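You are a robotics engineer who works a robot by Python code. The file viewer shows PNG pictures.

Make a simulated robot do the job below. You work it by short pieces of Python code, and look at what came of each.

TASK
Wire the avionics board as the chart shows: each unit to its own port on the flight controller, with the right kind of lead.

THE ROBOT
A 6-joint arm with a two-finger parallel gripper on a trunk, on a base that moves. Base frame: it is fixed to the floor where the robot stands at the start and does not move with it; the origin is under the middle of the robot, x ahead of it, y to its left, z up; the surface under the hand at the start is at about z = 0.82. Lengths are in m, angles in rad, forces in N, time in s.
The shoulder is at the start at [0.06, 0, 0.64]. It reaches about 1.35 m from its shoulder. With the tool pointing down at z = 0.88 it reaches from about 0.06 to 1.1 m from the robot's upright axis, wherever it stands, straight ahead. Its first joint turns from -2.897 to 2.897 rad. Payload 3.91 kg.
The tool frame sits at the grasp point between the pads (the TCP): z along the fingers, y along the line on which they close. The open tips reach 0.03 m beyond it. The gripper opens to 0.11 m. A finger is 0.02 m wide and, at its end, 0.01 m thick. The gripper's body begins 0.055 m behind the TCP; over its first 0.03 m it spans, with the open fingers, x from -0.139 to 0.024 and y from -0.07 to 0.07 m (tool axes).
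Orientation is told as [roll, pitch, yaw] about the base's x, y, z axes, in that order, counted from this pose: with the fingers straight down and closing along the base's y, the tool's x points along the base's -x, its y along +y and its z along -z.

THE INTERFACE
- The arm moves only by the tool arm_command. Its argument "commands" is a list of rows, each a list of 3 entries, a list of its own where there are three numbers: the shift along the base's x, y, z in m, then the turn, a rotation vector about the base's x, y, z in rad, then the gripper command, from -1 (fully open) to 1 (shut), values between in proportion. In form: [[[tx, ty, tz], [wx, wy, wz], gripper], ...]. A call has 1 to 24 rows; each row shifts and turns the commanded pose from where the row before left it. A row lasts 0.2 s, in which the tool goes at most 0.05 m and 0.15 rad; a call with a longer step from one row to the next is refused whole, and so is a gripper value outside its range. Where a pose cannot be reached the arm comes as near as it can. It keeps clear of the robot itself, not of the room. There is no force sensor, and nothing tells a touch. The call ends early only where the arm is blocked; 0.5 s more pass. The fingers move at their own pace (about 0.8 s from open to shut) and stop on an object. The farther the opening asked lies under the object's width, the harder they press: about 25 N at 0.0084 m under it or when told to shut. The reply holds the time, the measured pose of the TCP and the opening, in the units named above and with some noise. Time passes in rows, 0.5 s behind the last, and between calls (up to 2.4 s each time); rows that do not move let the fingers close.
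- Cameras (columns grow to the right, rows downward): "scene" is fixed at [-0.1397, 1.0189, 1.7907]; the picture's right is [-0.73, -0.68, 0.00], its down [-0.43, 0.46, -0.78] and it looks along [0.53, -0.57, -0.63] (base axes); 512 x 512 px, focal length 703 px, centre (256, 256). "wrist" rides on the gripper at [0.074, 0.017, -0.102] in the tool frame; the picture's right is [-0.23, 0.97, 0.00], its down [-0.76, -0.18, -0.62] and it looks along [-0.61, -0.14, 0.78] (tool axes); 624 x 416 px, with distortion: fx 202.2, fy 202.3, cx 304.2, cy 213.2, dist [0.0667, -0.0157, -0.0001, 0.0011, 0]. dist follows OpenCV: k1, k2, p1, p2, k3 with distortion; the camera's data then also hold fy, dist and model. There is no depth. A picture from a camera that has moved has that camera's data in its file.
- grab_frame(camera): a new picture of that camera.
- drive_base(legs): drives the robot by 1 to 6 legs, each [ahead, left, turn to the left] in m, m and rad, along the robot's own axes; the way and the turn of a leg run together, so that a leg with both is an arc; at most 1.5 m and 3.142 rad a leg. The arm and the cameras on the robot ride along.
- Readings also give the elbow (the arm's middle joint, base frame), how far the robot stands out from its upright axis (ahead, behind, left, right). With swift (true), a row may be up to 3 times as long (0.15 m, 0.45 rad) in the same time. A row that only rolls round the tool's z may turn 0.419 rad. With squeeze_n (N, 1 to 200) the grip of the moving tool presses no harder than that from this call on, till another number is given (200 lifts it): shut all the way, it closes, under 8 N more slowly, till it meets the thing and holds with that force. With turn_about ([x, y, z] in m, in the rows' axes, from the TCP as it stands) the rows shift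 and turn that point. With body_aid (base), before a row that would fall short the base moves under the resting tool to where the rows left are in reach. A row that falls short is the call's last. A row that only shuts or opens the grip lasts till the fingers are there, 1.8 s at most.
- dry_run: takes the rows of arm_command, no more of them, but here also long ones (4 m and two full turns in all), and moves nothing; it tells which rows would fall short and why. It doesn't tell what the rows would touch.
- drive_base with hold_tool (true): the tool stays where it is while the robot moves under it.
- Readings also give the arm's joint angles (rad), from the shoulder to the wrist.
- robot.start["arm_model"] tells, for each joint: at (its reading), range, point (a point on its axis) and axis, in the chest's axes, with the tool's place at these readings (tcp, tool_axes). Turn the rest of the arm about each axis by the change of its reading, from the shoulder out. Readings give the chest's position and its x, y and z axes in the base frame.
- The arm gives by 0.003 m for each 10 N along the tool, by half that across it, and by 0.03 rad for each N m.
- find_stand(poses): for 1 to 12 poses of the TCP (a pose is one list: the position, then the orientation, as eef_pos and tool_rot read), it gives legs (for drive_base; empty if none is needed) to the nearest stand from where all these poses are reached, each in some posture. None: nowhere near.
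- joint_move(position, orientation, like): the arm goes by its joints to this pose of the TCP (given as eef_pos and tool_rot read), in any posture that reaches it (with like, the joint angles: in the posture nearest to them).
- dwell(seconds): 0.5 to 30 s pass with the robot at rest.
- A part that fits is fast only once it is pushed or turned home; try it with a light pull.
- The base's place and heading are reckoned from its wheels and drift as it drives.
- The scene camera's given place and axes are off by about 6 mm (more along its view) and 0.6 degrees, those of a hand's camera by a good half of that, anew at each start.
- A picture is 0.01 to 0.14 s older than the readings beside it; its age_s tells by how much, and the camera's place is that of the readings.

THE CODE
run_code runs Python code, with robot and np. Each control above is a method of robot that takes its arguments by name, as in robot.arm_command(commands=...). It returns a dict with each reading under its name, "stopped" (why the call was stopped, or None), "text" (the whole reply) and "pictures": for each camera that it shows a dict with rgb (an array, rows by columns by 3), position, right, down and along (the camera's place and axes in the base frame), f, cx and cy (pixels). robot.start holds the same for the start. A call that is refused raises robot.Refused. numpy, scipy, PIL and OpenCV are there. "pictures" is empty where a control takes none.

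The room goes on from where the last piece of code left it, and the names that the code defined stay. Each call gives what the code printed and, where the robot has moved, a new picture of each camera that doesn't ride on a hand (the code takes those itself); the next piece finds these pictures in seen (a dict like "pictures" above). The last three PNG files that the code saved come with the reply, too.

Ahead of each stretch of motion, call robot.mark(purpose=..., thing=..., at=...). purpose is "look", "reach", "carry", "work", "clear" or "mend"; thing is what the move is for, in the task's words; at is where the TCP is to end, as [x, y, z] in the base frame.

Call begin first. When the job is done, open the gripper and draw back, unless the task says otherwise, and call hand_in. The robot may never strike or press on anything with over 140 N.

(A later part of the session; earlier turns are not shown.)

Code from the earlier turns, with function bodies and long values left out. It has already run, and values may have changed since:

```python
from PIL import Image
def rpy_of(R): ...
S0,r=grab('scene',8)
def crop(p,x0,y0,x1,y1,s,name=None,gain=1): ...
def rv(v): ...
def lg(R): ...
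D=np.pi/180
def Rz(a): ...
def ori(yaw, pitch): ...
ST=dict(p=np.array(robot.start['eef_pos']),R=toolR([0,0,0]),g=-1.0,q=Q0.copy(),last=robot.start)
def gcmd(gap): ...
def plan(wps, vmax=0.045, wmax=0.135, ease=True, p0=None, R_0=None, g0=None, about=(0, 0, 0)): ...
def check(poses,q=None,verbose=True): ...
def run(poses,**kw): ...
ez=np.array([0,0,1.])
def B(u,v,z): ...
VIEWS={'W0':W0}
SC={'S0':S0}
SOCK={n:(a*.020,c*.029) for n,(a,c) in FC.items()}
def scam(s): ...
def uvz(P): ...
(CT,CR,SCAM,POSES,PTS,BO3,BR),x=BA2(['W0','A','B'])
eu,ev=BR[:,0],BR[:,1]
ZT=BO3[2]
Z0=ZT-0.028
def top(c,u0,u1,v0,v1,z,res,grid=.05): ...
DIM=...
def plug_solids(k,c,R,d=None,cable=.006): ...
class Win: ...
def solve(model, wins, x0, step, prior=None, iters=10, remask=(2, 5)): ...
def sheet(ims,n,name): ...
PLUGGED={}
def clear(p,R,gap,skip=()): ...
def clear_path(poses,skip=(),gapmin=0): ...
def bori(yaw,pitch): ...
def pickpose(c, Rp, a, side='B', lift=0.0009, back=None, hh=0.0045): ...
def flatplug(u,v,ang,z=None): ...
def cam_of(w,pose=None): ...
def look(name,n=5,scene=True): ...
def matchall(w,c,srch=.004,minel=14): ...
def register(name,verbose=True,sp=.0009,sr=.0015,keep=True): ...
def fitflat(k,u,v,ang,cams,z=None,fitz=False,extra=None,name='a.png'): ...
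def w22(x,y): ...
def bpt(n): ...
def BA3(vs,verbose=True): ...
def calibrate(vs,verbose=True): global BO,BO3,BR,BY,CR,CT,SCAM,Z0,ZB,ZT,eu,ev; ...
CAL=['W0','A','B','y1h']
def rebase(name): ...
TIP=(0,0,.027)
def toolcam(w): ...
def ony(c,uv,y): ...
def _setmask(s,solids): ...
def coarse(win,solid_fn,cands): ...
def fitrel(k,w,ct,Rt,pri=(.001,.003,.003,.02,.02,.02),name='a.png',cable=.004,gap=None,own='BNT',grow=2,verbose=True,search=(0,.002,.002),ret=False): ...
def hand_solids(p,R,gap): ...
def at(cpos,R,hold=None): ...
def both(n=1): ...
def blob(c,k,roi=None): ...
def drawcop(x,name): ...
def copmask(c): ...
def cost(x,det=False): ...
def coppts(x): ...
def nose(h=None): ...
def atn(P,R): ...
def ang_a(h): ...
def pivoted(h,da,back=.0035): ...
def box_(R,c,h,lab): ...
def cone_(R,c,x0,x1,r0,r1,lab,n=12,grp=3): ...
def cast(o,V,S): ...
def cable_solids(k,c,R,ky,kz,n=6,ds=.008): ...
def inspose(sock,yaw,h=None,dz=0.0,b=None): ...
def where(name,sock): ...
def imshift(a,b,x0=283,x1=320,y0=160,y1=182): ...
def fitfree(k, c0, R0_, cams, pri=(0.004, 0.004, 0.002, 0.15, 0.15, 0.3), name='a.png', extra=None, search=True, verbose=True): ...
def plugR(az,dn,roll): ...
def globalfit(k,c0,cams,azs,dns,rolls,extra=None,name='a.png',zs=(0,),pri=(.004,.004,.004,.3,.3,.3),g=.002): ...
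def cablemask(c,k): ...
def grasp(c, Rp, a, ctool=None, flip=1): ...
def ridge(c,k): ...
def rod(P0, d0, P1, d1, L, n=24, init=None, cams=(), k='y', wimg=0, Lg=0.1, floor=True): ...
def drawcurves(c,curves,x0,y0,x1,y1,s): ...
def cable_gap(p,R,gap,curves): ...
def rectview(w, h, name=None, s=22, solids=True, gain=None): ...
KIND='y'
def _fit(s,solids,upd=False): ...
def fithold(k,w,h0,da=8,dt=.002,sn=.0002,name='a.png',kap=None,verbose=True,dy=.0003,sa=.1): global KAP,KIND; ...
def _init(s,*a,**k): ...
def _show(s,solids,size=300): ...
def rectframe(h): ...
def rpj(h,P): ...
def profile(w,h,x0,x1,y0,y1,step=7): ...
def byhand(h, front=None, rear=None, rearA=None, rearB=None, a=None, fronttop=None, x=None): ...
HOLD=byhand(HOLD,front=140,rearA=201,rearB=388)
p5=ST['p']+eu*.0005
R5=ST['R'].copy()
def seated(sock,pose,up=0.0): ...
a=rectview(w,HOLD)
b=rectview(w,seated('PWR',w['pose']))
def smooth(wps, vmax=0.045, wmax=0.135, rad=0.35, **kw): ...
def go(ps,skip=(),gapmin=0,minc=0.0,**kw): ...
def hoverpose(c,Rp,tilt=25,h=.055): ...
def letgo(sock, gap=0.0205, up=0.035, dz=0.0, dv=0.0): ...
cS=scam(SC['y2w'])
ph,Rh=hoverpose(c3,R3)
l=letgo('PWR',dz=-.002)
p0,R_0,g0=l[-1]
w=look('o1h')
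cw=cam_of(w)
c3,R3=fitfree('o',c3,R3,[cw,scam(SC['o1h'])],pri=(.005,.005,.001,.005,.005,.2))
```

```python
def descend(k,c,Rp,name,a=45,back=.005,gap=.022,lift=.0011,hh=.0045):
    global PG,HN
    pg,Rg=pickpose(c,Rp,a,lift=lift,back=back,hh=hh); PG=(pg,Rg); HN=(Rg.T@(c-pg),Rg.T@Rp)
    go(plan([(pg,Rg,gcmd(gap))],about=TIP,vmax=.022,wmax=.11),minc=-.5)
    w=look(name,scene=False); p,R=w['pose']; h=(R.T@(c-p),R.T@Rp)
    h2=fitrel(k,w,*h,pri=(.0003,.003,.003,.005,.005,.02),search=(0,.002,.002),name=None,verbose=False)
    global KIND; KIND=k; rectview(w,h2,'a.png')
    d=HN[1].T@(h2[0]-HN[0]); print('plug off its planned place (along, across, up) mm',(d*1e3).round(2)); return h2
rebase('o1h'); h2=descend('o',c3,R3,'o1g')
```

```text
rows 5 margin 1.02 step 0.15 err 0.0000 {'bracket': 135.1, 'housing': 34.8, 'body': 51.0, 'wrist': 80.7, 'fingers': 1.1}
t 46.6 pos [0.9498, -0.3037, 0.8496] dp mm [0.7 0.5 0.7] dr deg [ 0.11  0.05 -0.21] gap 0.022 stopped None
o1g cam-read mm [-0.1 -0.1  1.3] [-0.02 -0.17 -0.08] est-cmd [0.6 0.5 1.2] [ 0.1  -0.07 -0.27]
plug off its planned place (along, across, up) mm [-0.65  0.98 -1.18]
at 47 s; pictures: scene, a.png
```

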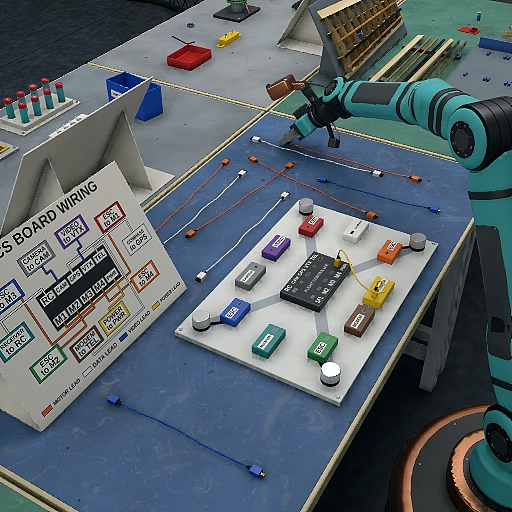

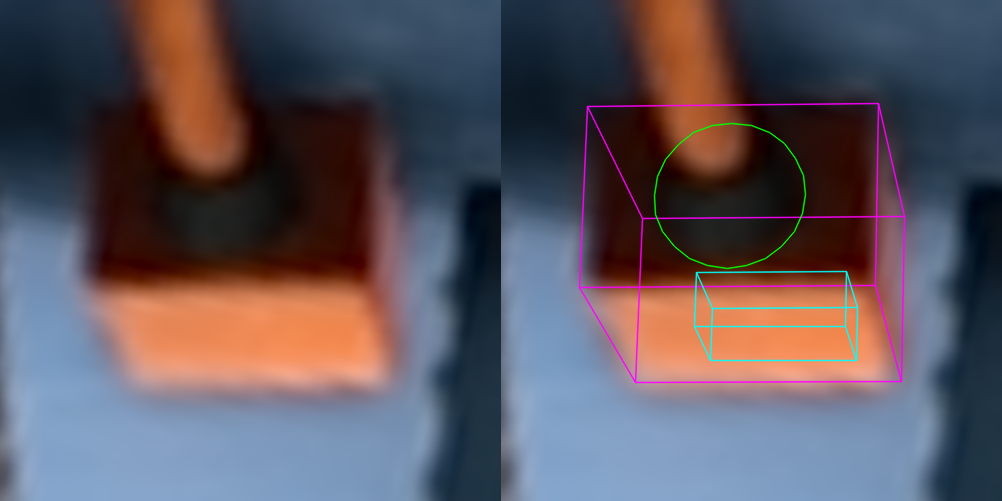

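```python
def close(h2):
    global HOLD
    d=HN[1].T@(h2[0]-HN[0]); Rw=PG[1]@HN[1]; up=Rw[:,2] if abs(Rw[2,2])>.7 else ez
    dv=(h2[0]-HN[0]); dw=PG[1]@dv; dz=dw[2]; dzc=dz-.0008 if dz<-.0005 else max(dz-.0003,0)*0
    lat=PG[1][:,1]*(dw@PG[1][:,1]); p=ST['p']+lat*1.2+ez*dzc
    run([(p,ST['R'],gcmd(.018)),(p,ST['R'],1.0)] if abs(dzc)>.0012 else [(p,ST['R'],1.0)],squeeze_n=200)
    HOLD=(h2[0]*[1,0,1]+PG[1].T@ez*(-dzc*.55),HN[1])
WALLS={'FCnear':(-.044,0),'FCright':(-.075,90),'FCleft':(.075,-90),'FCfar':(.044,180)}
def pivot_start(pt,yaw,b,k,h=None,gap=.003,depth=.0035):
    # pt: (u,v) on the wall; yaw: direction in which the nose is pushed into the wall
    h=h or HOLD; R=bori(yaw,b); f=BR@Rz(yaw*D)[:,0]; ht=(DIM[k]['nt'] if abs(h[1][1,1])>.5 else DIM[k]['nw'])/2
    th=(90-ang_a(h)-b)*D; N=B(pt[0],pt[1],(pt[2] if len(pt)>2 else ZT)-depth-ht*np.sin(th)*.5)-f*(ht*np.cos(th)+gap)
    return N-R@nose(h),R
close(h2); print(HOLD[0],ang_a(HOLD))
w=look('o1c',n=3,scene=False); HOLD=fithold('o',w,HOLD,da=0,dt=.0012,name=None)
ST['p']=c3-ST['R']@HOLD[0]
ps_,Rs_=pivot_start((-.044,.035),0,20,'o')
Ra,Rb_,Rc=bori(0,-38),bori(0,-15),bori(0,0)
A=smooth([(at(B(.32,-.5,.92),Ra),Ra,None),(at(B(.19,-.49,1.09),Rb_),Rb_,None),(at(B(.05,-.44,1.205),Rc),Rc,None),(at(B(.02,-.33,1.205),Rc),Rc,None)],about=TIP,vmax=.042)
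p0,R_0,g0=A[-1]; Rd=bori(0,10)
Bq=smooth([(at(B(.018,-.27,1.19),Rc),Rc,None),(at(B(.015,-.262,1.12),Rc),Rc,None)],p0=p0,R_0=R_0,g0=g0,about=TIP,vmax=.022,ease=False)
p0,R_0,g0=Bq[-1]
C=smooth([(at(B(-.0,-.12,1.02),Rd),Rd,None),(ps_+ez*.06+eu*.02-ev*.01,Rs_,None),(ps_+ez*.016,Rs_,None)],p0=p0,R_0=R_0,g0=g0,about=TIP,vmax=.038)
robot.mark(purpose='carry',thing='orange motor lead, first plug to M4',at=(ps_+ez*.016).tolist())
go(A+Bq+C,gapmin=.014); w=look('o1p'); M=register('o1p')
HOLD=fithold('o',w,HOLD,da=4,dt=.0008,name=None); crop(w,0,0,624,300,2,'b.png'); crop(SC['o1p'],250,150,490,380,5,'c.png');
```

```text
t 47.3 pos [0.9477, -0.3033, 0.8505] dp mm [-1.2 -0.2  3.6] dr deg [ 0.11 -0.13 -0.2 ] gap 0.0129 stopped None
[0.0041 0.     0.0307] 44.96672570897232
o1c cam-read mm [ 1.  -0.3  0.8] [ 0.04  0.02 -0.09] est-cmd [-0.8 -0.3  3.9] [ 0.14 -0.12 -0.26]
hold: start t -0.4 a 0 shift [-0.   -0.03 -0.43] a 44.6 rms 4.0 sd 0.11 0.5 c [ 4.39 -0.33 31.04] nose [-7.   -0.33 42.27]
rows 34 margin 0.10 step 0.13 err 0.0000 {'bracket': 55.3, 'housing': 42.8, 'body': 58.4, 'wrist': 88.6, 'fingers': 8.0}
t 53.5 pos [0.5851, -0.0935, 1.1181] dp mm [-0.3  0.2 -1.2] dr deg [-0.11 -0.01  0.04] gap 0.0129 stopped None
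t 56.2 pos [0.4763, 0.1416, 0.9038] dp mm [ 0.9  1.1 -0.3] dr deg [-0.14 -0.09  0.04] gap 0.0129 stopped None
o1p cam-read mm [-0.1  0.5 -0.6] [-0.02  0.08  0.09] est-cmd [ 0.8  1.3 -0.5] [-0.16 -0.04  0.1 ]
reg o1p shift uvz mm [-0.67 -0.95 -0.6 ] [-0.01 -0.    0.06] sd [0.06 0.06 0.05] n 14 med 0.07 {}
hold: start t 0.0 a 0 shift [ 0.04  0.22 -0.03] a 44.5 rms 4.6 sd 0.18 1.1 c [ 4.38 -0.08 31.09] nose [-7.02 -0.08 42.31]
at 56 s; pictures: scene, b.png, c.png
```

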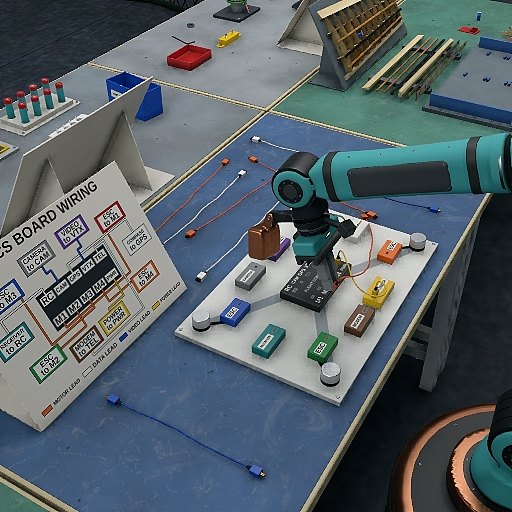

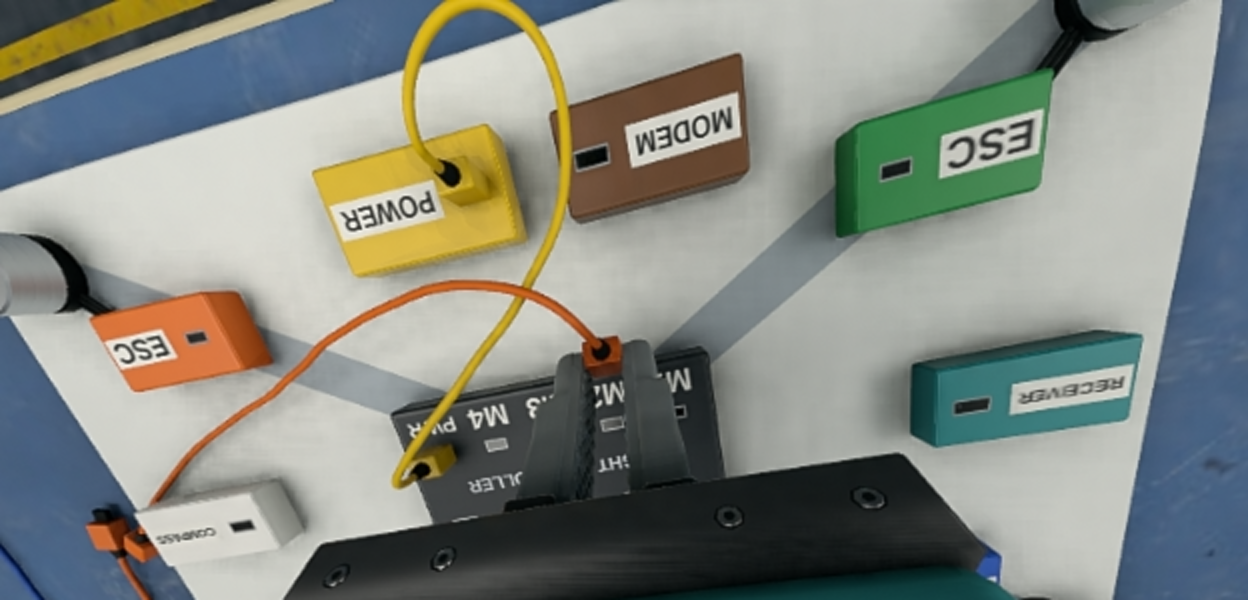

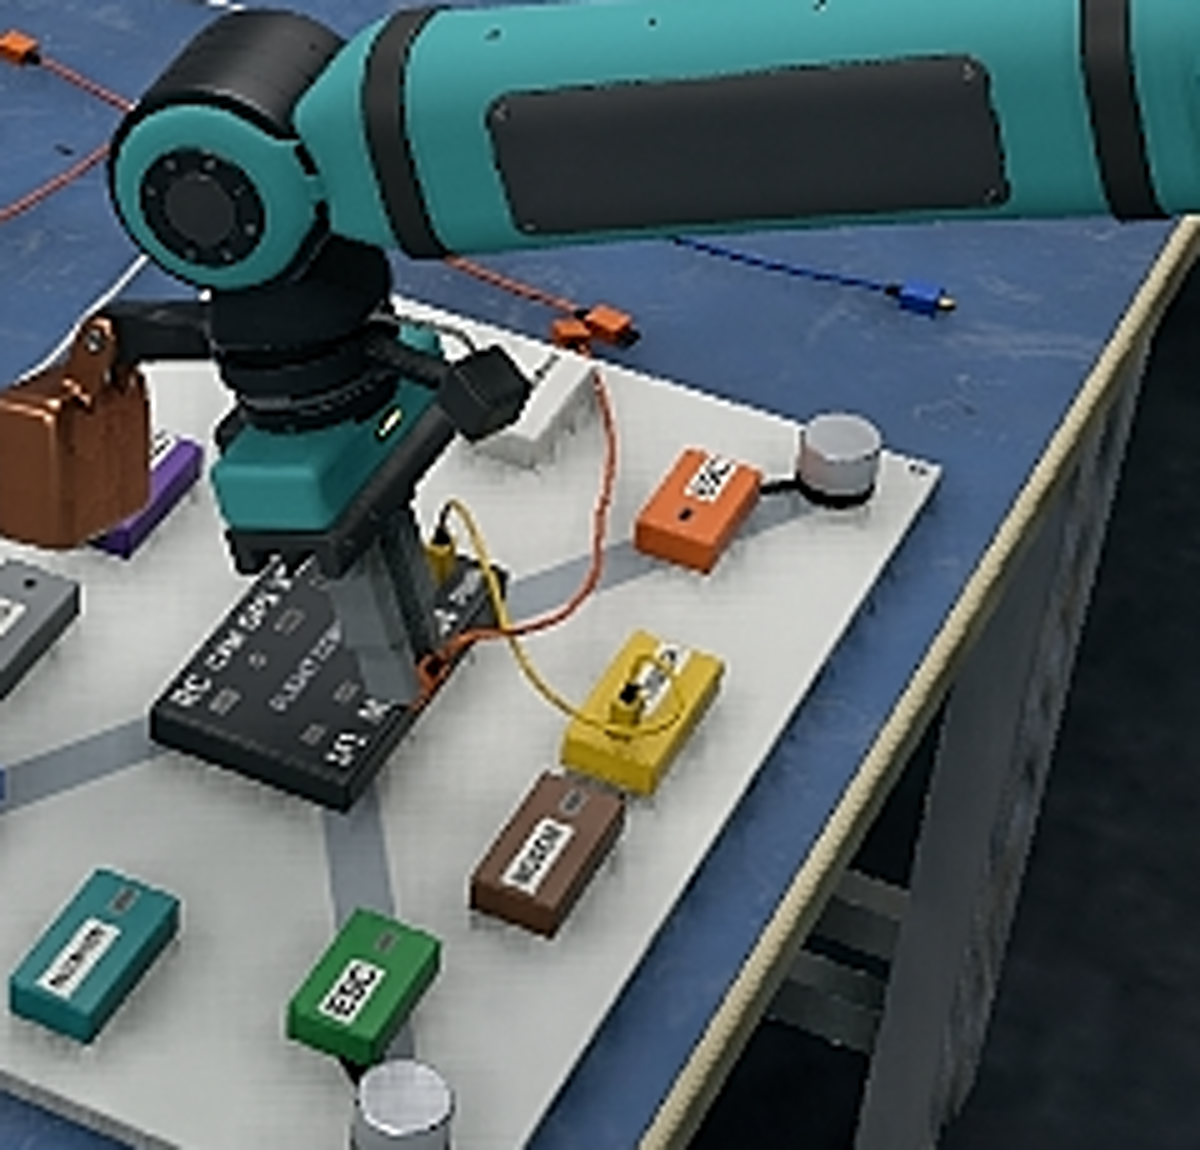

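```python
def seatcheck(socks,cams,name='a.png',size=200):
    ims=[]
    for s_ in socks:
        k=PLUGGED[s_]; Rp=np.stack([-ez,ev,np.cross(-ez,ev)],1); Rp=Rz(YAWS.get(s_,0)*D)@Rp
        def model(x):
            S=plug_solids(k,B(*SOCK[s_],ZT+.009+x[0]),Rp,cable=.003); return [[S[0]]+S[2:]]*len(cams)
        wins=[Win(c,S,B(*SOCK[s_],ZT+.012),grow=2,rad=.02,ss=4) for c,S in zip(cams,model([0]))]
        x,e,sd=solve(model,wins,[0.],[.0003],np.array([.003]),iters=5,remask=(9,)); print(s_,'above seat mm %.2f'%(x[0]*1e3),'rms %.1f'%e,end='; ')
        ims+=[w.show(S,size) for w,S in zip(wins,model([0]))]
    print(); 
    if name: sheet(ims,min(4,len(ims)),name)
YAWS={}
seatcheck(['power','PWR'],[cam_of(w)],size=300)
def swivel(pt,yaw,k,b0=20,a1=80,over=.0018,Lp=.022,depth=.0035):
    # returns poses and the hold expected afterwards
    h=HOLD; a0=ang_a(h); b1=90-a1; f=BR@Rz(yaw*D)[:,0]; ht=(DIM[k]['nt'] if abs(h[1][1,1])>.5 else DIM[k]['nw'])/2
    p1,R1=pivot_start(pt,yaw,b0,k,depth=depth); Pv=nose(h)-h[1][:,0]*Lp
    def hold(a): Rn=rv([0,(a-a0)*D,0])@h[1]; return (Pv+Rn[:,0]*(Lp-.016),Rn)
    out=plan([(p1,R1,None)],vmax=.011); n=int(np.ceil((a1-a0)/9))
    for i in range(n+1):
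        s=i/n; a=a0+(a1-a0)*s; b=b0+(b1-b0)*s; th=(90-a-b)*D; R=bori(yaw,b)
        N=B(pt[0],pt[1],(pt[2] if len(pt)>2 else ZT)-depth-ht*np.sin(th)*.5)-f*(ht*np.cos(th)-over*min(1,.5+s))
        out.append((N-R@nose(hold(a)),R,ST['g']))
    return out,hold(a1)
CAL.append('o1p'); rebase('o1p')
ps,Hx=swivel((-.044,.035),0,'o'); 
for p,R,g in ps: print((uvz(p+R@TIP)*1e3).round(1),round(rpy_of(R)[1]/D,1),clear(p,R,.014)['fingers'])
```

```text
power above seat mm 0.18 rms 7.9; PWR above seat mm -0.53 rms 5.5; 
[-49.6  35.2 870.2] 20.0 14.3
[-49.8  35.  862.8] 20.0 6.9
[-45.9  35.  862.8] 20.0 6.9
[-43.1  35.  864.2] 17.5 8.6
[-40.3  35.  865.3] 15.0 10.1
[-37.8  35.  866.1] 12.5 11.3
[-35.3  35.  866.7] 10.0 12.3
at 56 s; pictures: a.png
```

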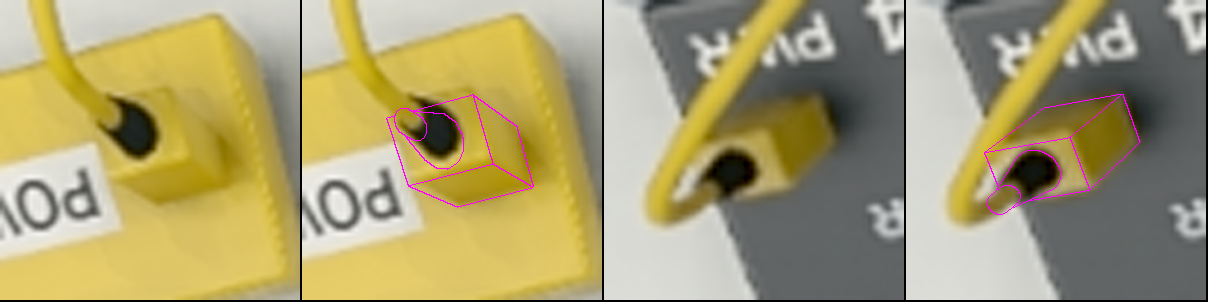

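```python
def tohover(ps,Hx,sock,yaw,via=(),dz=.005,back=None):
    p0,R_0,g0=ps[-1]; N0=p0+R_0@nose(Hx); pH,RH=inspose(sock,yaw,Hx,dz=dz); NH=pH+RH@nose(Hx)
    f=np.cross(R_0[:,1],ez); f/=np.linalg.norm(f)
    W=[(N0+ez*.013-f*.002-R_0@nose(Hx),R_0,None)]+[(B(u,v,ZT+z)-bori(y,90-ang_a(Hx))@nose(Hx),bori(y,90-ang_a(Hx)),None) for u,v,z,y in via]+[(pH,RH,None)]
    a=plan(W[:1],p0=p0,R_0=R_0,g0=g0,vmax=.014,ease=False)
    return a+smooth(W[1:],p0=W[0][0],R_0=R_0,g0=g0,about=nose(Hx),vmax=.022,wmax=.14)
def measure(name,k,sock,h0,**kw):
    global HOLD
    w=look(name,n=8); register(name); HOLD=fithold(k,w,h0,**kw); where(name,sock); return w
hv=tohover(ps,Hx,'M4',0,via=[(-.024,.0,.011,0)])
robot.mark(purpose='work',thing='swivel the orange plug upright against the flight controller',at=ps[-1][0].tolist())
go(ps,gapmin=.014,squeeze_n=10)
robot.mark(purpose='carry',thing='orange motor lead, first plug into M4',at=(hv[-1][0]-ez*.012).tolist())
go(hv,gapmin=.014,squeeze_n=200)
print('expected',Hx[0]); w=measure('o1s','o','M4',Hx); crop(SC['o1s'],290,200,400,310,8,'c.png');
```

```text
rows 7 margin 0.44 step 0.04 err 0.0000 {'bracket': 39.3, 'housing': 167.3, 'body': 81.8, 'wrist': 135.0, 'fingers': 6.9}
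t 58.2 pos [0.4837, 0.141, 0.8928] dp mm [-1.5 -1.4 -0.5] dr deg [ 0.2   0.13 -0.29] gap 0.0134 stopped None
rows 6 margin 0.52 step 0.03 err 0.0000 {'bracket': 74.7, 'housing': 171.6, 'body': 79.7, 'wrist': 146.5, 'fingers': 16.6}
t 59.9 pos [0.521, 0.0855, 0.903] dp mm [-1.2  0.5  1.2] dr deg [ 0.18  0.24 -0.29] gap 0.0128 stopped None
expected [ 0.0076 -0.0001  0.0328]
o1s cam-read mm [ 0.3  1.5 -0.6] [ 0.05 -0.1   0.04] est-cmd [-1.1  1.   1. ] [ 0.21  0.17 -0.26]
reg o1s shift uvz mm [-0.47 -0.98 -0.4 ] [-0.06  0.01 -0.03] sd [0.07 0.05 0.05] n 18 med 0.17 {}
hold: start t -0.4 a 0 shift [-0.   -0.02 -0.51] a 80.1 rms 3.7 sd 0.1 0.5 c [ 8.12 -0.32 32.87] nose [ 5.35 -0.32 48.63]
nose - socket mm [-2.04  0.15  5.65] axis lean u,v deg [-0.2  0.2] yaw -0.3
at 60 s; pictures: scene, a.png, c.png
```

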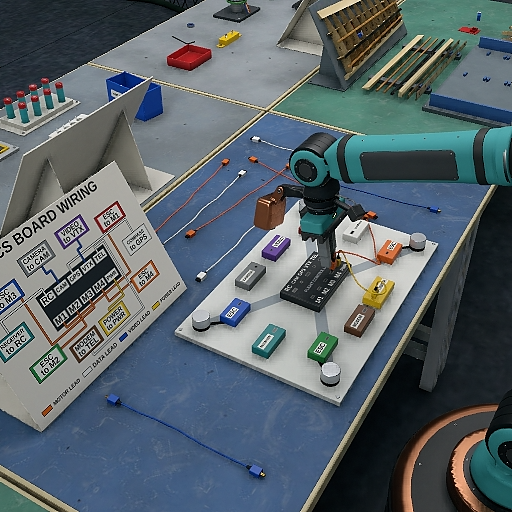

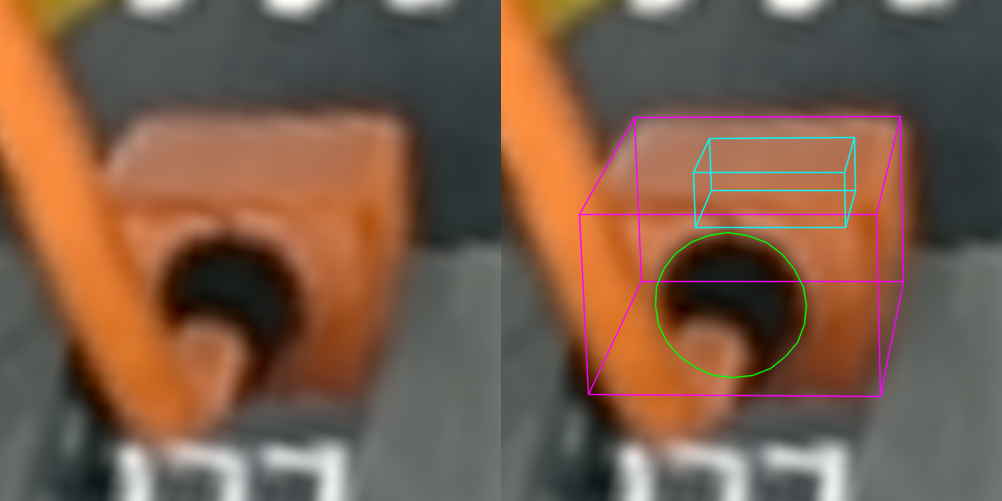

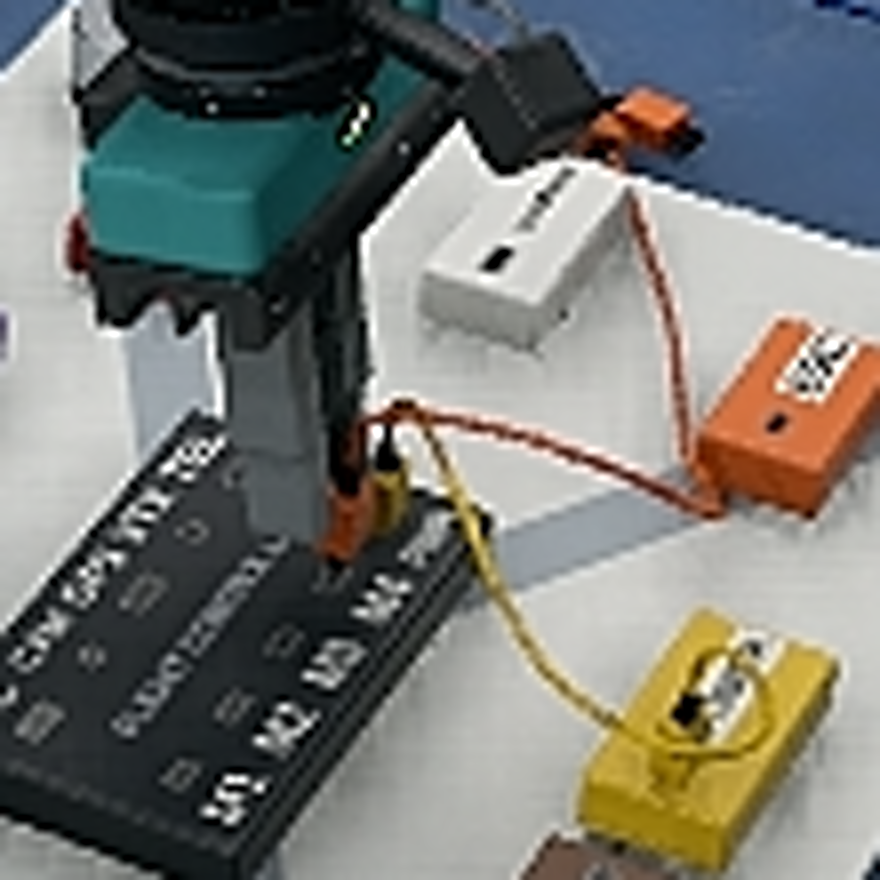

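```python
CAL.append('o1s'); rebase('o1s')
p4,R4=inspose('M4',0,dz=.0015)
run([(p4*[1,1,0]+(p4+ST['p'])/2*[0,0,1],R4,1.0),(p4,R4,1.0)]); w=look('o1t',n=4,scene=False); register('o1t'); e=where('o1t','M4')
```

```text
t 60.6 pos [0.5226, 0.0866, 0.8989] dp mm [0.  1.2 0.6] dr deg [-0.28 -0.04  0.2 ] gap 0.0128 stopped None
o1t cam-read mm [-0.3  1.2 -0.6] [ 0.05 -0.07  0.02] est-cmd [-0.1  1.6  0.4] [-0.25 -0.08  0.21]
reg o1t shift uvz mm [-0.06 -1.02  0.18] [ 0.    0.03 -0.01] sd [0.07 0.05 0.05] n 18 med 0.17 {}
nose - socket mm [0.07 0.31 2.06] axis lean u,v deg [ 0.  -0.2] yaw 0.2
at 61 s; pictures: scene
```

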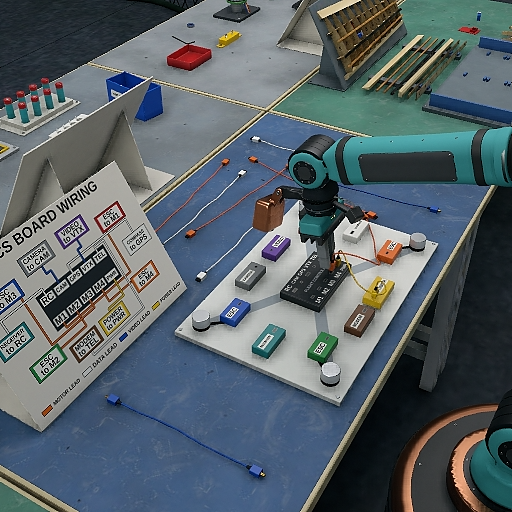

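```python
def enter(sock,yaw,name,last,b=None,push=True):
    # from the hover picture 'last': centre, go 4.5 mm in, check, then push home
    rebase(last); p,R=VIEWS[last]['pose']; z=(p+R@nose())[2]-ZT
    p4,R4=inspose(sock,yaw,dz=.0008,b=b); robot.mark(purpose='work',thing='push the plug into '+sock,at=(p4-ez*.008).tolist())
    rows=[(p4+ez*(z-.0008)/2,R4,1.0)] if z>.0035 else []
    run(rows+[(p4,R4,1.0),(p4-ez*.0027,R4,1.0),(p4-ez*.0053,R4,1.0)],squeeze_n=200)
    w=look(name+'t',n=4,scene=False); register(name+'t'); e=where(name+'t',sock)
    sh=imshift(last,name+'t',294,308,166,184); print('plug shift in the fingers px',np.round(sh,2))
    if e[2]>-.0022 or not push: print('NOT IN' if push else ''); rectview(w,HOLD,'a.png'); return False
    return home(sock,name,name+'t',e)
def home(sock,name,last,e,extra=.0048):
    rebase(last); p5=ST['p']-(eu*e[0]+ev*e[1])*.5; R5=ST['R'].copy(); d=e[2]+.007+extra
    run([(p5-ez*d*f,R5,1.0) for f in(.35,.7,1)]); w=look(name+'u',n=4); register(name+'u'); e=where(name+'u',sock)
    global SHORT; SHORT=(w['pose'][0]-ST['p'])[2]; print('pressing by mm %.1f'%(SHORT*1e3),'plug shift px',np.round(imshift(last,name+'u',294,308,166,184),2)); rectview(w,HOLD,'a.png'); return True
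enter('M4',0,'o1i','o1t')
```

```text
t 61.4 pos [0.5227, 0.0866, 0.8931] dp mm [0.1 1.2 0.8] dr deg [-0.07 -0.23  0.34] gap 0.0128 stopped None
o1it cam-read mm [-0.1  0.9  0.8] [ 0.04 -0.16 -0.18] est-cmd [0.1 1.5 1.1] [-0.04 -0.33  0.21]
reg o1it shift uvz mm [-0.55 -1.5   0.75] [-0.01  0.07 -0.01] sd [0.07 0.07 0.08] n 17 med 0.17 {}
nose - socket mm [-0.05 -0.18 -2.72] axis lean u,v deg [ 0.3 -0.1] yaw 0.2
plug shift in the fingers px [0.03 0.   0.99]
t 62.2 pos [0.5226, 0.0855, 0.8885] dp mm [0.1 0.1 3.4] dr deg [-0.11  0.43  0.03] gap 0.0128 stopped None
o1iu cam-read mm [-0.4  1.2 -0.4] [ 0.13 -0.07 -0.04] est-cmd [-0.   0.5  3.3] [-0.01  0.38 -0.  ]
reg o1iu shift uvz mm [ 0.34 -0.99 -0.2 ] [ 0.04 -0.02 -0.03] sd [0.06 0.06 0.08] n 17 med 0.16 {}
nose - socket mm [ 0.13 -0.51 -8.63] axis lean u,v deg [-0.1  0. ] yaw 0.2
pressing by mm 3.1 plug shift px [0.22 0.04 0.94]
at 62 s; pictures: scene, a.png
```

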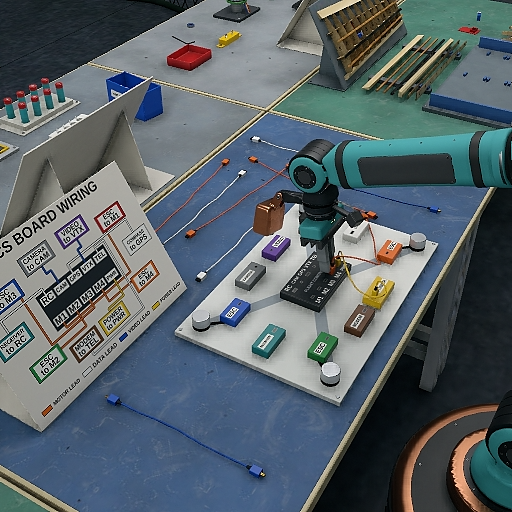

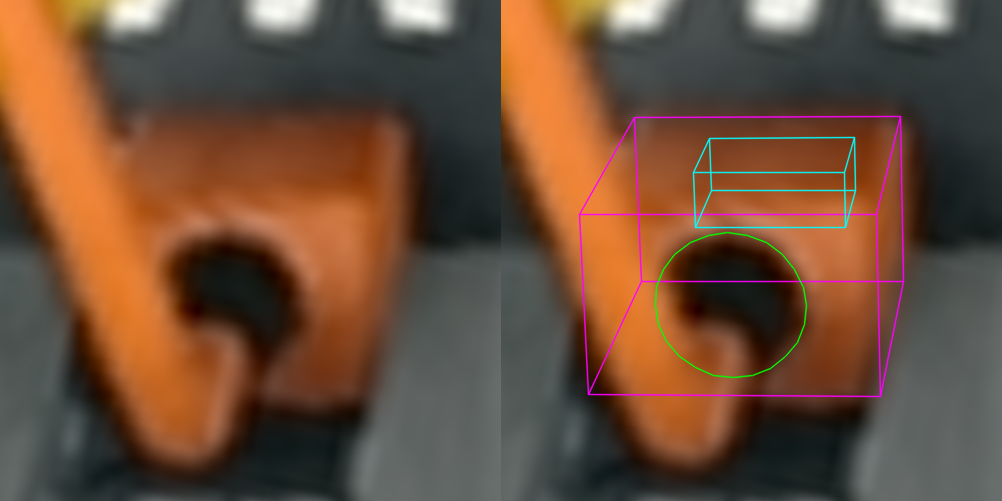

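```python
def pull(sock,name,up=.0045):
    p0=ST['p'].copy(); R=ST['R']; d=SHORT+.0012+up; robot.mark(purpose='work',thing='light pull on the plug in '+sock,at=(p0+ez*d).tolist())
    run([(p0+ez*d*f,R,1.0) for f in(.45,.75,1)],squeeze_n=1); w=look(name+'w',n=4); register(name+'w'); e=where(name+'w',sock)
    global SHORT2; SHORT2=(w['pose'][0]-ST['p'])[2]; print('held back by mm %.1f'%(-SHORT2*1e3)); return w
w=pull('M4','o1i'); PLUGGED['M4']='o'
a=rectview(w,HOLD); b=rectview(w,seated('M4',w['pose'])); Image.fromarray(np.hstack([a,b[:,501:]])).resize((1002,334)).save('a.png')
cw,cs=cam_of(w),scam(SC['o1p'])
Image.fromarray(np.hstack([top(cs,-.09,.09,-.36,-.14,Z0+.008,.0004,.02),top(cw,-.09,.09,-.36,-.14,Z0+.008,.0004,.02)])).save('b.png')
```

```text
t 63.2 pos [0.5238, 0.085, 0.8897] dp mm [ 1.3 -0.4 -4.1] dr deg [ 0.12  0.19 -0.23] gap 0.014 stopped None
o1iw cam-read mm [-1.9  1.5 -0.3] [ 0.03 -0.1  -0.04] est-cmd [ 0.7  0.1 -4.2] [ 0.14  0.12 -0.26]
reg o1iw shift uvz mm [-0.67 -0.41  0.42] [0.02 0.01 0.09] sd [0.06 0.06 0.08] n 17 med 0.14 {}
nose - socket mm [-0.08 -0.34 -6.82] axis lean u,v deg [0.2 0.1] yaw 0.0
held back by mm 3.8
at 63 s; pictures: scene, a.png, b.png
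```

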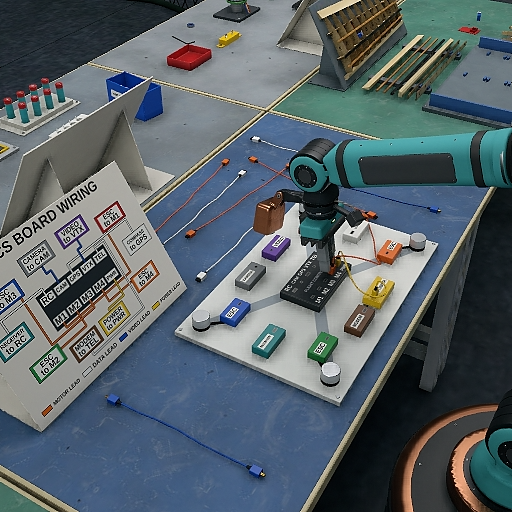

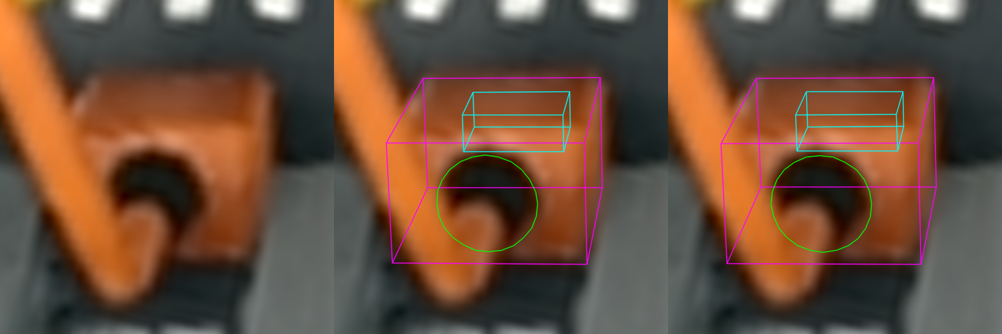

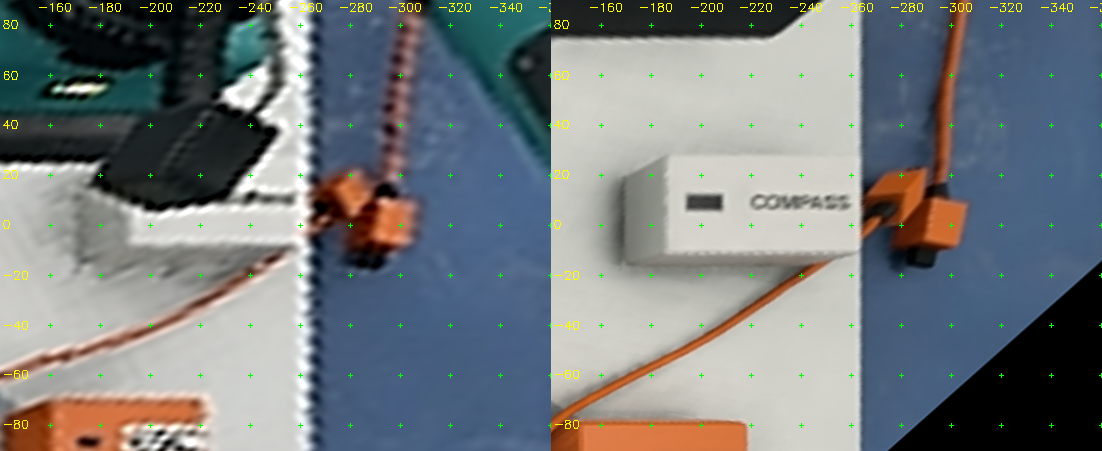

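```python
CH=dict(p=ST['p']+0)   # what the arm is really told, in my frame
CH['p']=VIEWS['o1iw']['pose'][0]+ez*.001
_run0=run
def run(poses,**kw):
    CH['p']=CH['p']+poses[-1][0]-ST['p']; return _run0(poses,**kw)
def lag(name):
    d=VIEWS[name]['pose'][0]-CH['p']; print('true pose - aim (u,v,z) mm',(BR.T@d*1e3).round(1)); return d
def toaim(): ST['p']=CH['p'].copy()
cS=scam(SC['o1iw'])
c4,R4=fitfree('o',*flatplug(.372,-.378,-12),[scam(S0),cam_of(VIEWS['o1h'])],pri=(.005,.005,.0002,.005,.005,.1),name=None)
ph,Rh=hoverpose(c4,R4)
toaim(); l=letgo('M4',gap=.020,dz=-.001,dv=.0005); p0,R_0,g0=l[-1]
run(l,squeeze_n=200)
robot.mark(purpose='reach',thing='orange motor lead for M2, first plug',at=(c4+ez*.025).tolist())
go(smooth([(p0+ez*.045+eu*.03,R_0,None),(B(.17,-.2,.98),bori(-5,-5),gcmd(.024)),(ph,Rh,gcmd(.024))],about=TIP),skip=('M4',))
w=look('o2h'); lag('o2h'); cw=cam_of(w)
c4,R4=fitfree('o',c4,R4,[cw,scam(SC['o2h'])],pri=(.005,.005,.001,.005,.005,.2),name=None)
crop(w,100,0,560,220,2.5,'b.png');
```

```text
free o uv [ 371.5 -375.6] above board -7.6 table 4.4 az -12.0 nose down -0.1 roll -0.1 rms 4.8 sd [0.13 0.09 0.11] [0.2 0.2 0.4]
t 64.2 pos [0.5216, 0.0862, 0.9007] dp mm [-2.8  0.3 -1. ] dr deg [ 0.11  0.24 -0.23] gap 0.0198 stopped None
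rows 14 margin 0.52 step 0.08 err 0.0000 {'bracket': 85.4, 'housing': 137.7, 'body': 98.0, 'wrist': 172.9, 'fingers': 26.5}
t 67.5 pos [0.9569, -0.1713, 0.9075] dp mm [-0.9  0.6  0.3] dr deg [ 0.26  0.14 -0.05] gap 0.0236 stopped None
o2h cam-read mm [-1.6  1.5 -0.3] [ 0.07 -0.14  0.05] est-cmd [-1.5  1.1  0.1] [ 0.31  0.04 -0.01]
true pose - aim (u,v,z) mm [-1.2  1.4  0.1]
free o uv [ 371.4 -374.7] above board -7.1 table 4.9 az -11.7 nose down -0.3 roll 0.0 rms 4.6 sd [0.17 0.08 0.2 ] [0.3 0.2 0.3]
at 67 s; pictures: scene, b.png
```

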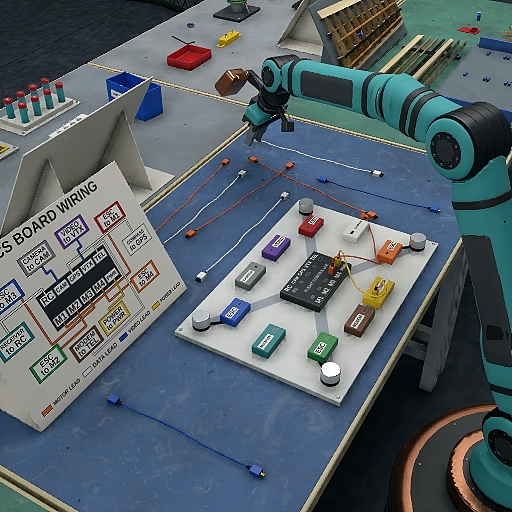

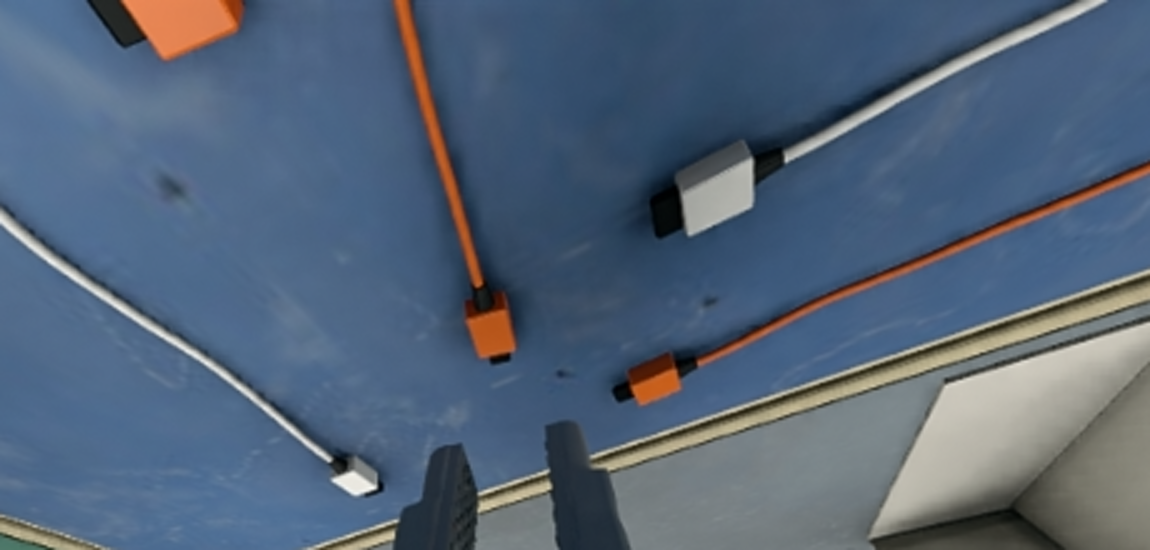

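```python
c4=np.r_[c4[:2],Z0+.0045]
rebase('o2h'); h2=descend('o',c4,R4,'o2g',lift=.002); lag('o2g'); crop(VIEWS['o2g'],180,40,420,200,4,'a.png',1.3);
```

```text
rows 5 margin 0.91 step 0.14 err 0.0000 {'bracket': 136.0, 'housing': 35.6, 'body': 51.9, 'wrist': 81.5, 'fingers': 2.0}
t 68.8 pos [0.9467, -0.1733, 0.8495] dp mm [ 0.1 -2.1 -0.3] dr deg [-0.04  0.19  0.19] gap 0.0222 stopped None
o2g cam-read mm [ 1.5  2.2 -0.1] [-0.14 -0.07 -0.05] est-cmd [ 0.6 -1.3 -0.3] [-0.14  0.15  0.15]
plug off its planned place (along, across, up) mm [-0.45  0.1   1.74]
true pose - aim (u,v,z) mm [-0.9  0.  -0.2]
at 69 s; pictures: scene, a.png
```

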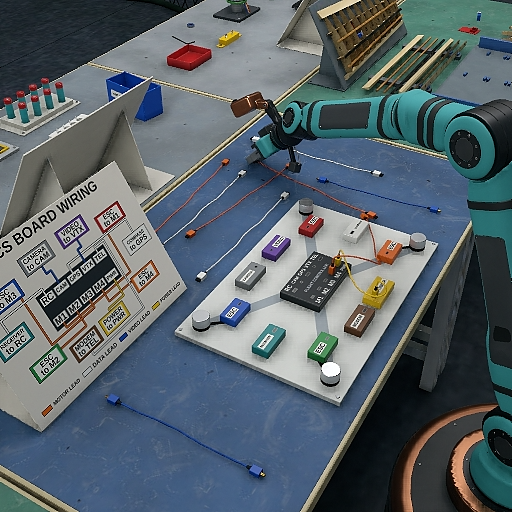

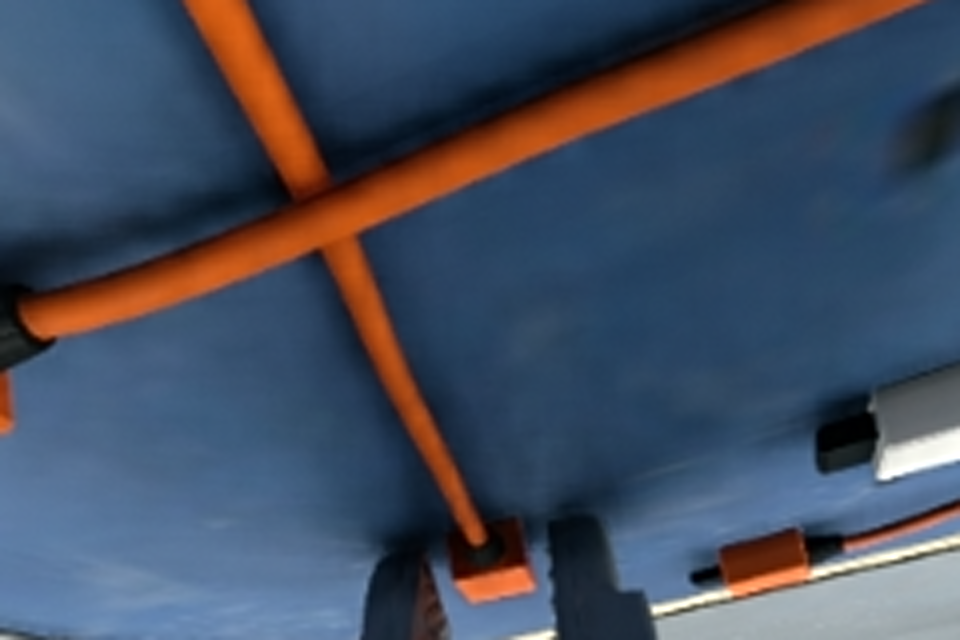

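```python
close(h2); w=look('o2c',n=3,scene=False); HOLD=fithold('o',w,HOLD,da=0,dt=.0012,name=None); toaim()
Ra,Rb_,Rc=bori(-18,-42),bori(-10,-20),bori(0,-4)
A=smooth([(at(B(.368,-.395,.85),Ra),Ra,None),(at(B(.345,-.48,.865),Ra),Ra,None),(at(B(.26,-.47,.99),Rb_),Rb_,None)],about=TIP,vmax=.03)
robot.mark(purpose='carry',thing='orange motor lead, first plug to M2',at=B(-.02,.029,ZT+.05).tolist())
go(A,gapmin=.014); w=look('o2a',n=1); crop(SC['o2a'],200,90,460,260,5,'c.png');
```

```text
t 69.4 pos [0.947, -0.1731, 0.8484] dp mm [ 0.4 -2.  -1.4] dr deg [-0.04  0.19  0.19] gap 0.0131 stopped None
o2c cam-read mm [-1.3  1.6  0.5] [-0.04 -0.02 -0.07] est-cmd [-0.1 -1.4 -1.2] [-0.07  0.18  0.14]
hold: start t -0.4 a 0 shift [ 0.01  0.09 -0.56] a 44.6 rms 3.8 sd 0.1 0.5 c [ 3.68 -0.21 30.62] nose [-7.71 -0.21 41.85]
rows 10 margin 0.78 step 0.16 err 0.0000 {'bracket': 139.4, 'housing': 40.5, 'body': 56.0, 'wrist': 86.3, 'fingers': 5.7}
t 72.7 pos [0.8704, -0.2891, 1.0196] dp mm [-0.4 -0.9 -0.4] dr deg [-0.05 -0.06  0.05] gap 0.0131 stopped None
o2a cam-read mm [0.6 2.  1.1] [-0.03 -0.05 -0.07] est-cmd [-0.2 -0.2 -0. ] [-0.07 -0.09 -0.  ]
at 73 s; pictures: scene, c.png
```

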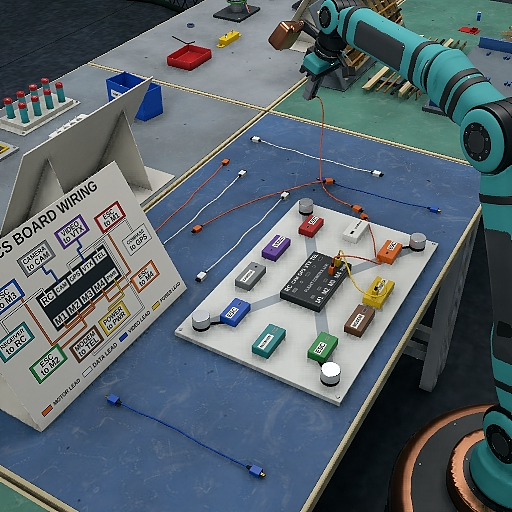

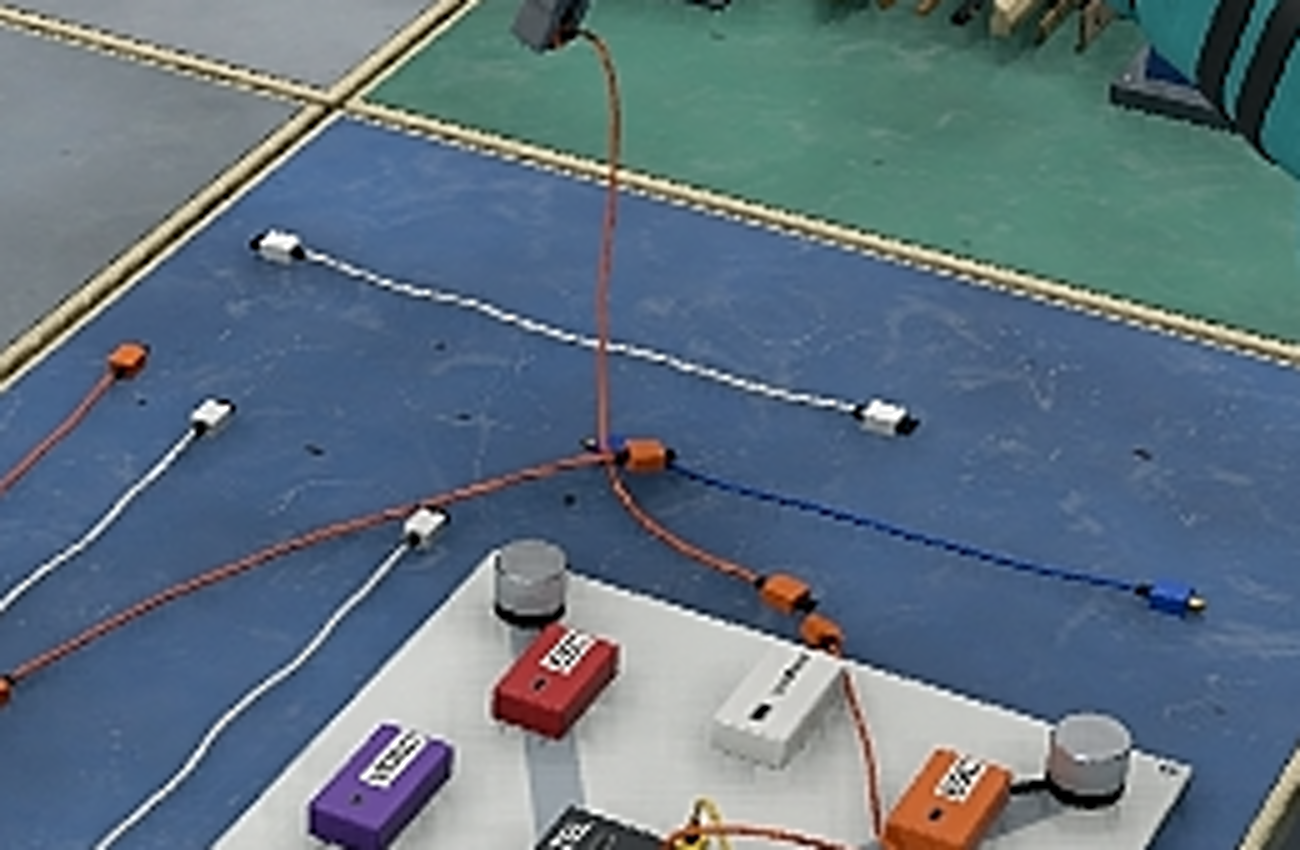

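```python
Rb2=bori(-5,-12)
go(smooth([(at(B(.29,-.45,1.10),Rb_),Rb_,None),(at(B(.28,-.40,1.225),Rb2),Rb2,None)],about=TIP,vmax=.035),gapmin=.014); w=look('o2b',n=1); crop(SC['o2b'],200,30,460,260,4,'c.png');
```

```text
rows 9 margin 0.05 step 0.23 err 0.0053 {'bracket': 283.9, 'housing': 265.8, 'body': 248.6, 'wrist': 301.8, 'fingers': 173.6}
Traceback (most recent call last):
  File "code64", line 3, in <module>
    go(smooth([(at(B(.29,-.45,1.10),Rb_),Rb_,None),(at(B(.28,-.40,1.225),Rb2),Rb2,None)],about=TIP,vmax=.035),gapmin=.014); w=look('o2b',n=1); crop(SC['o2b'],200,30,460,260,4,'c.png');
    ~~^^^^^^^^^^^^^^^^^^^^^^^^^^^^^^^^^^^^^^^^^^^^^^^^^^^^^^^^^^^^^^^^^^^^^^^^^^^^^^^^^^^^^^^^^^^^^^^^^^^^^^^^^^^^^^^^^^^^
  File "code53", line 16, in go
    if mm<0.02 or me>1e-3 or min(c.values())<minc: raise RuntimeError('unsafe path')
                                                   ^^^^^^^^^^^^^^^^^^^^^^^^^^^^^^^^^
RuntimeError: unsafe path
at 73 s; pictures: none, as the robot has not moved
```

```python
Rb_=bori(-10,-28); Rb2=bori(-8,-28)
go(smooth([(at(B(.285,-.44,1.10),Rb_),Rb_,None),(at(B(.27,-.37,1.225),Rb2),Rb2,None)],about=TIP,vmax=.035),gapmin=.014); w=look('o2b',n=1); crop(SC['o2b'],200,30,460,260,4,'c.png');
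```

```text
rows 9 margin 0.51 step 0.06 err 0.0000 {'bracket': 284.5, 'housing': 265.1, 'body': 248.4, 'wrist': 301.3, 'fingers': 173.8}
t 75.0 pos [0.8541, -0.1888, 1.2567] dp mm [-0.8  0.2  3. ] dr deg [-0.05 -0.02 -0.13] gap 0.0131 stopped None
o2b cam-read mm [0.1 0.9 1.2] [-0.12 -0.07 -0.04] est-cmd [-0.8  0.5  3.4] [-0.13 -0.07 -0.16]
at 75 s; pictures: scene, c.png
```

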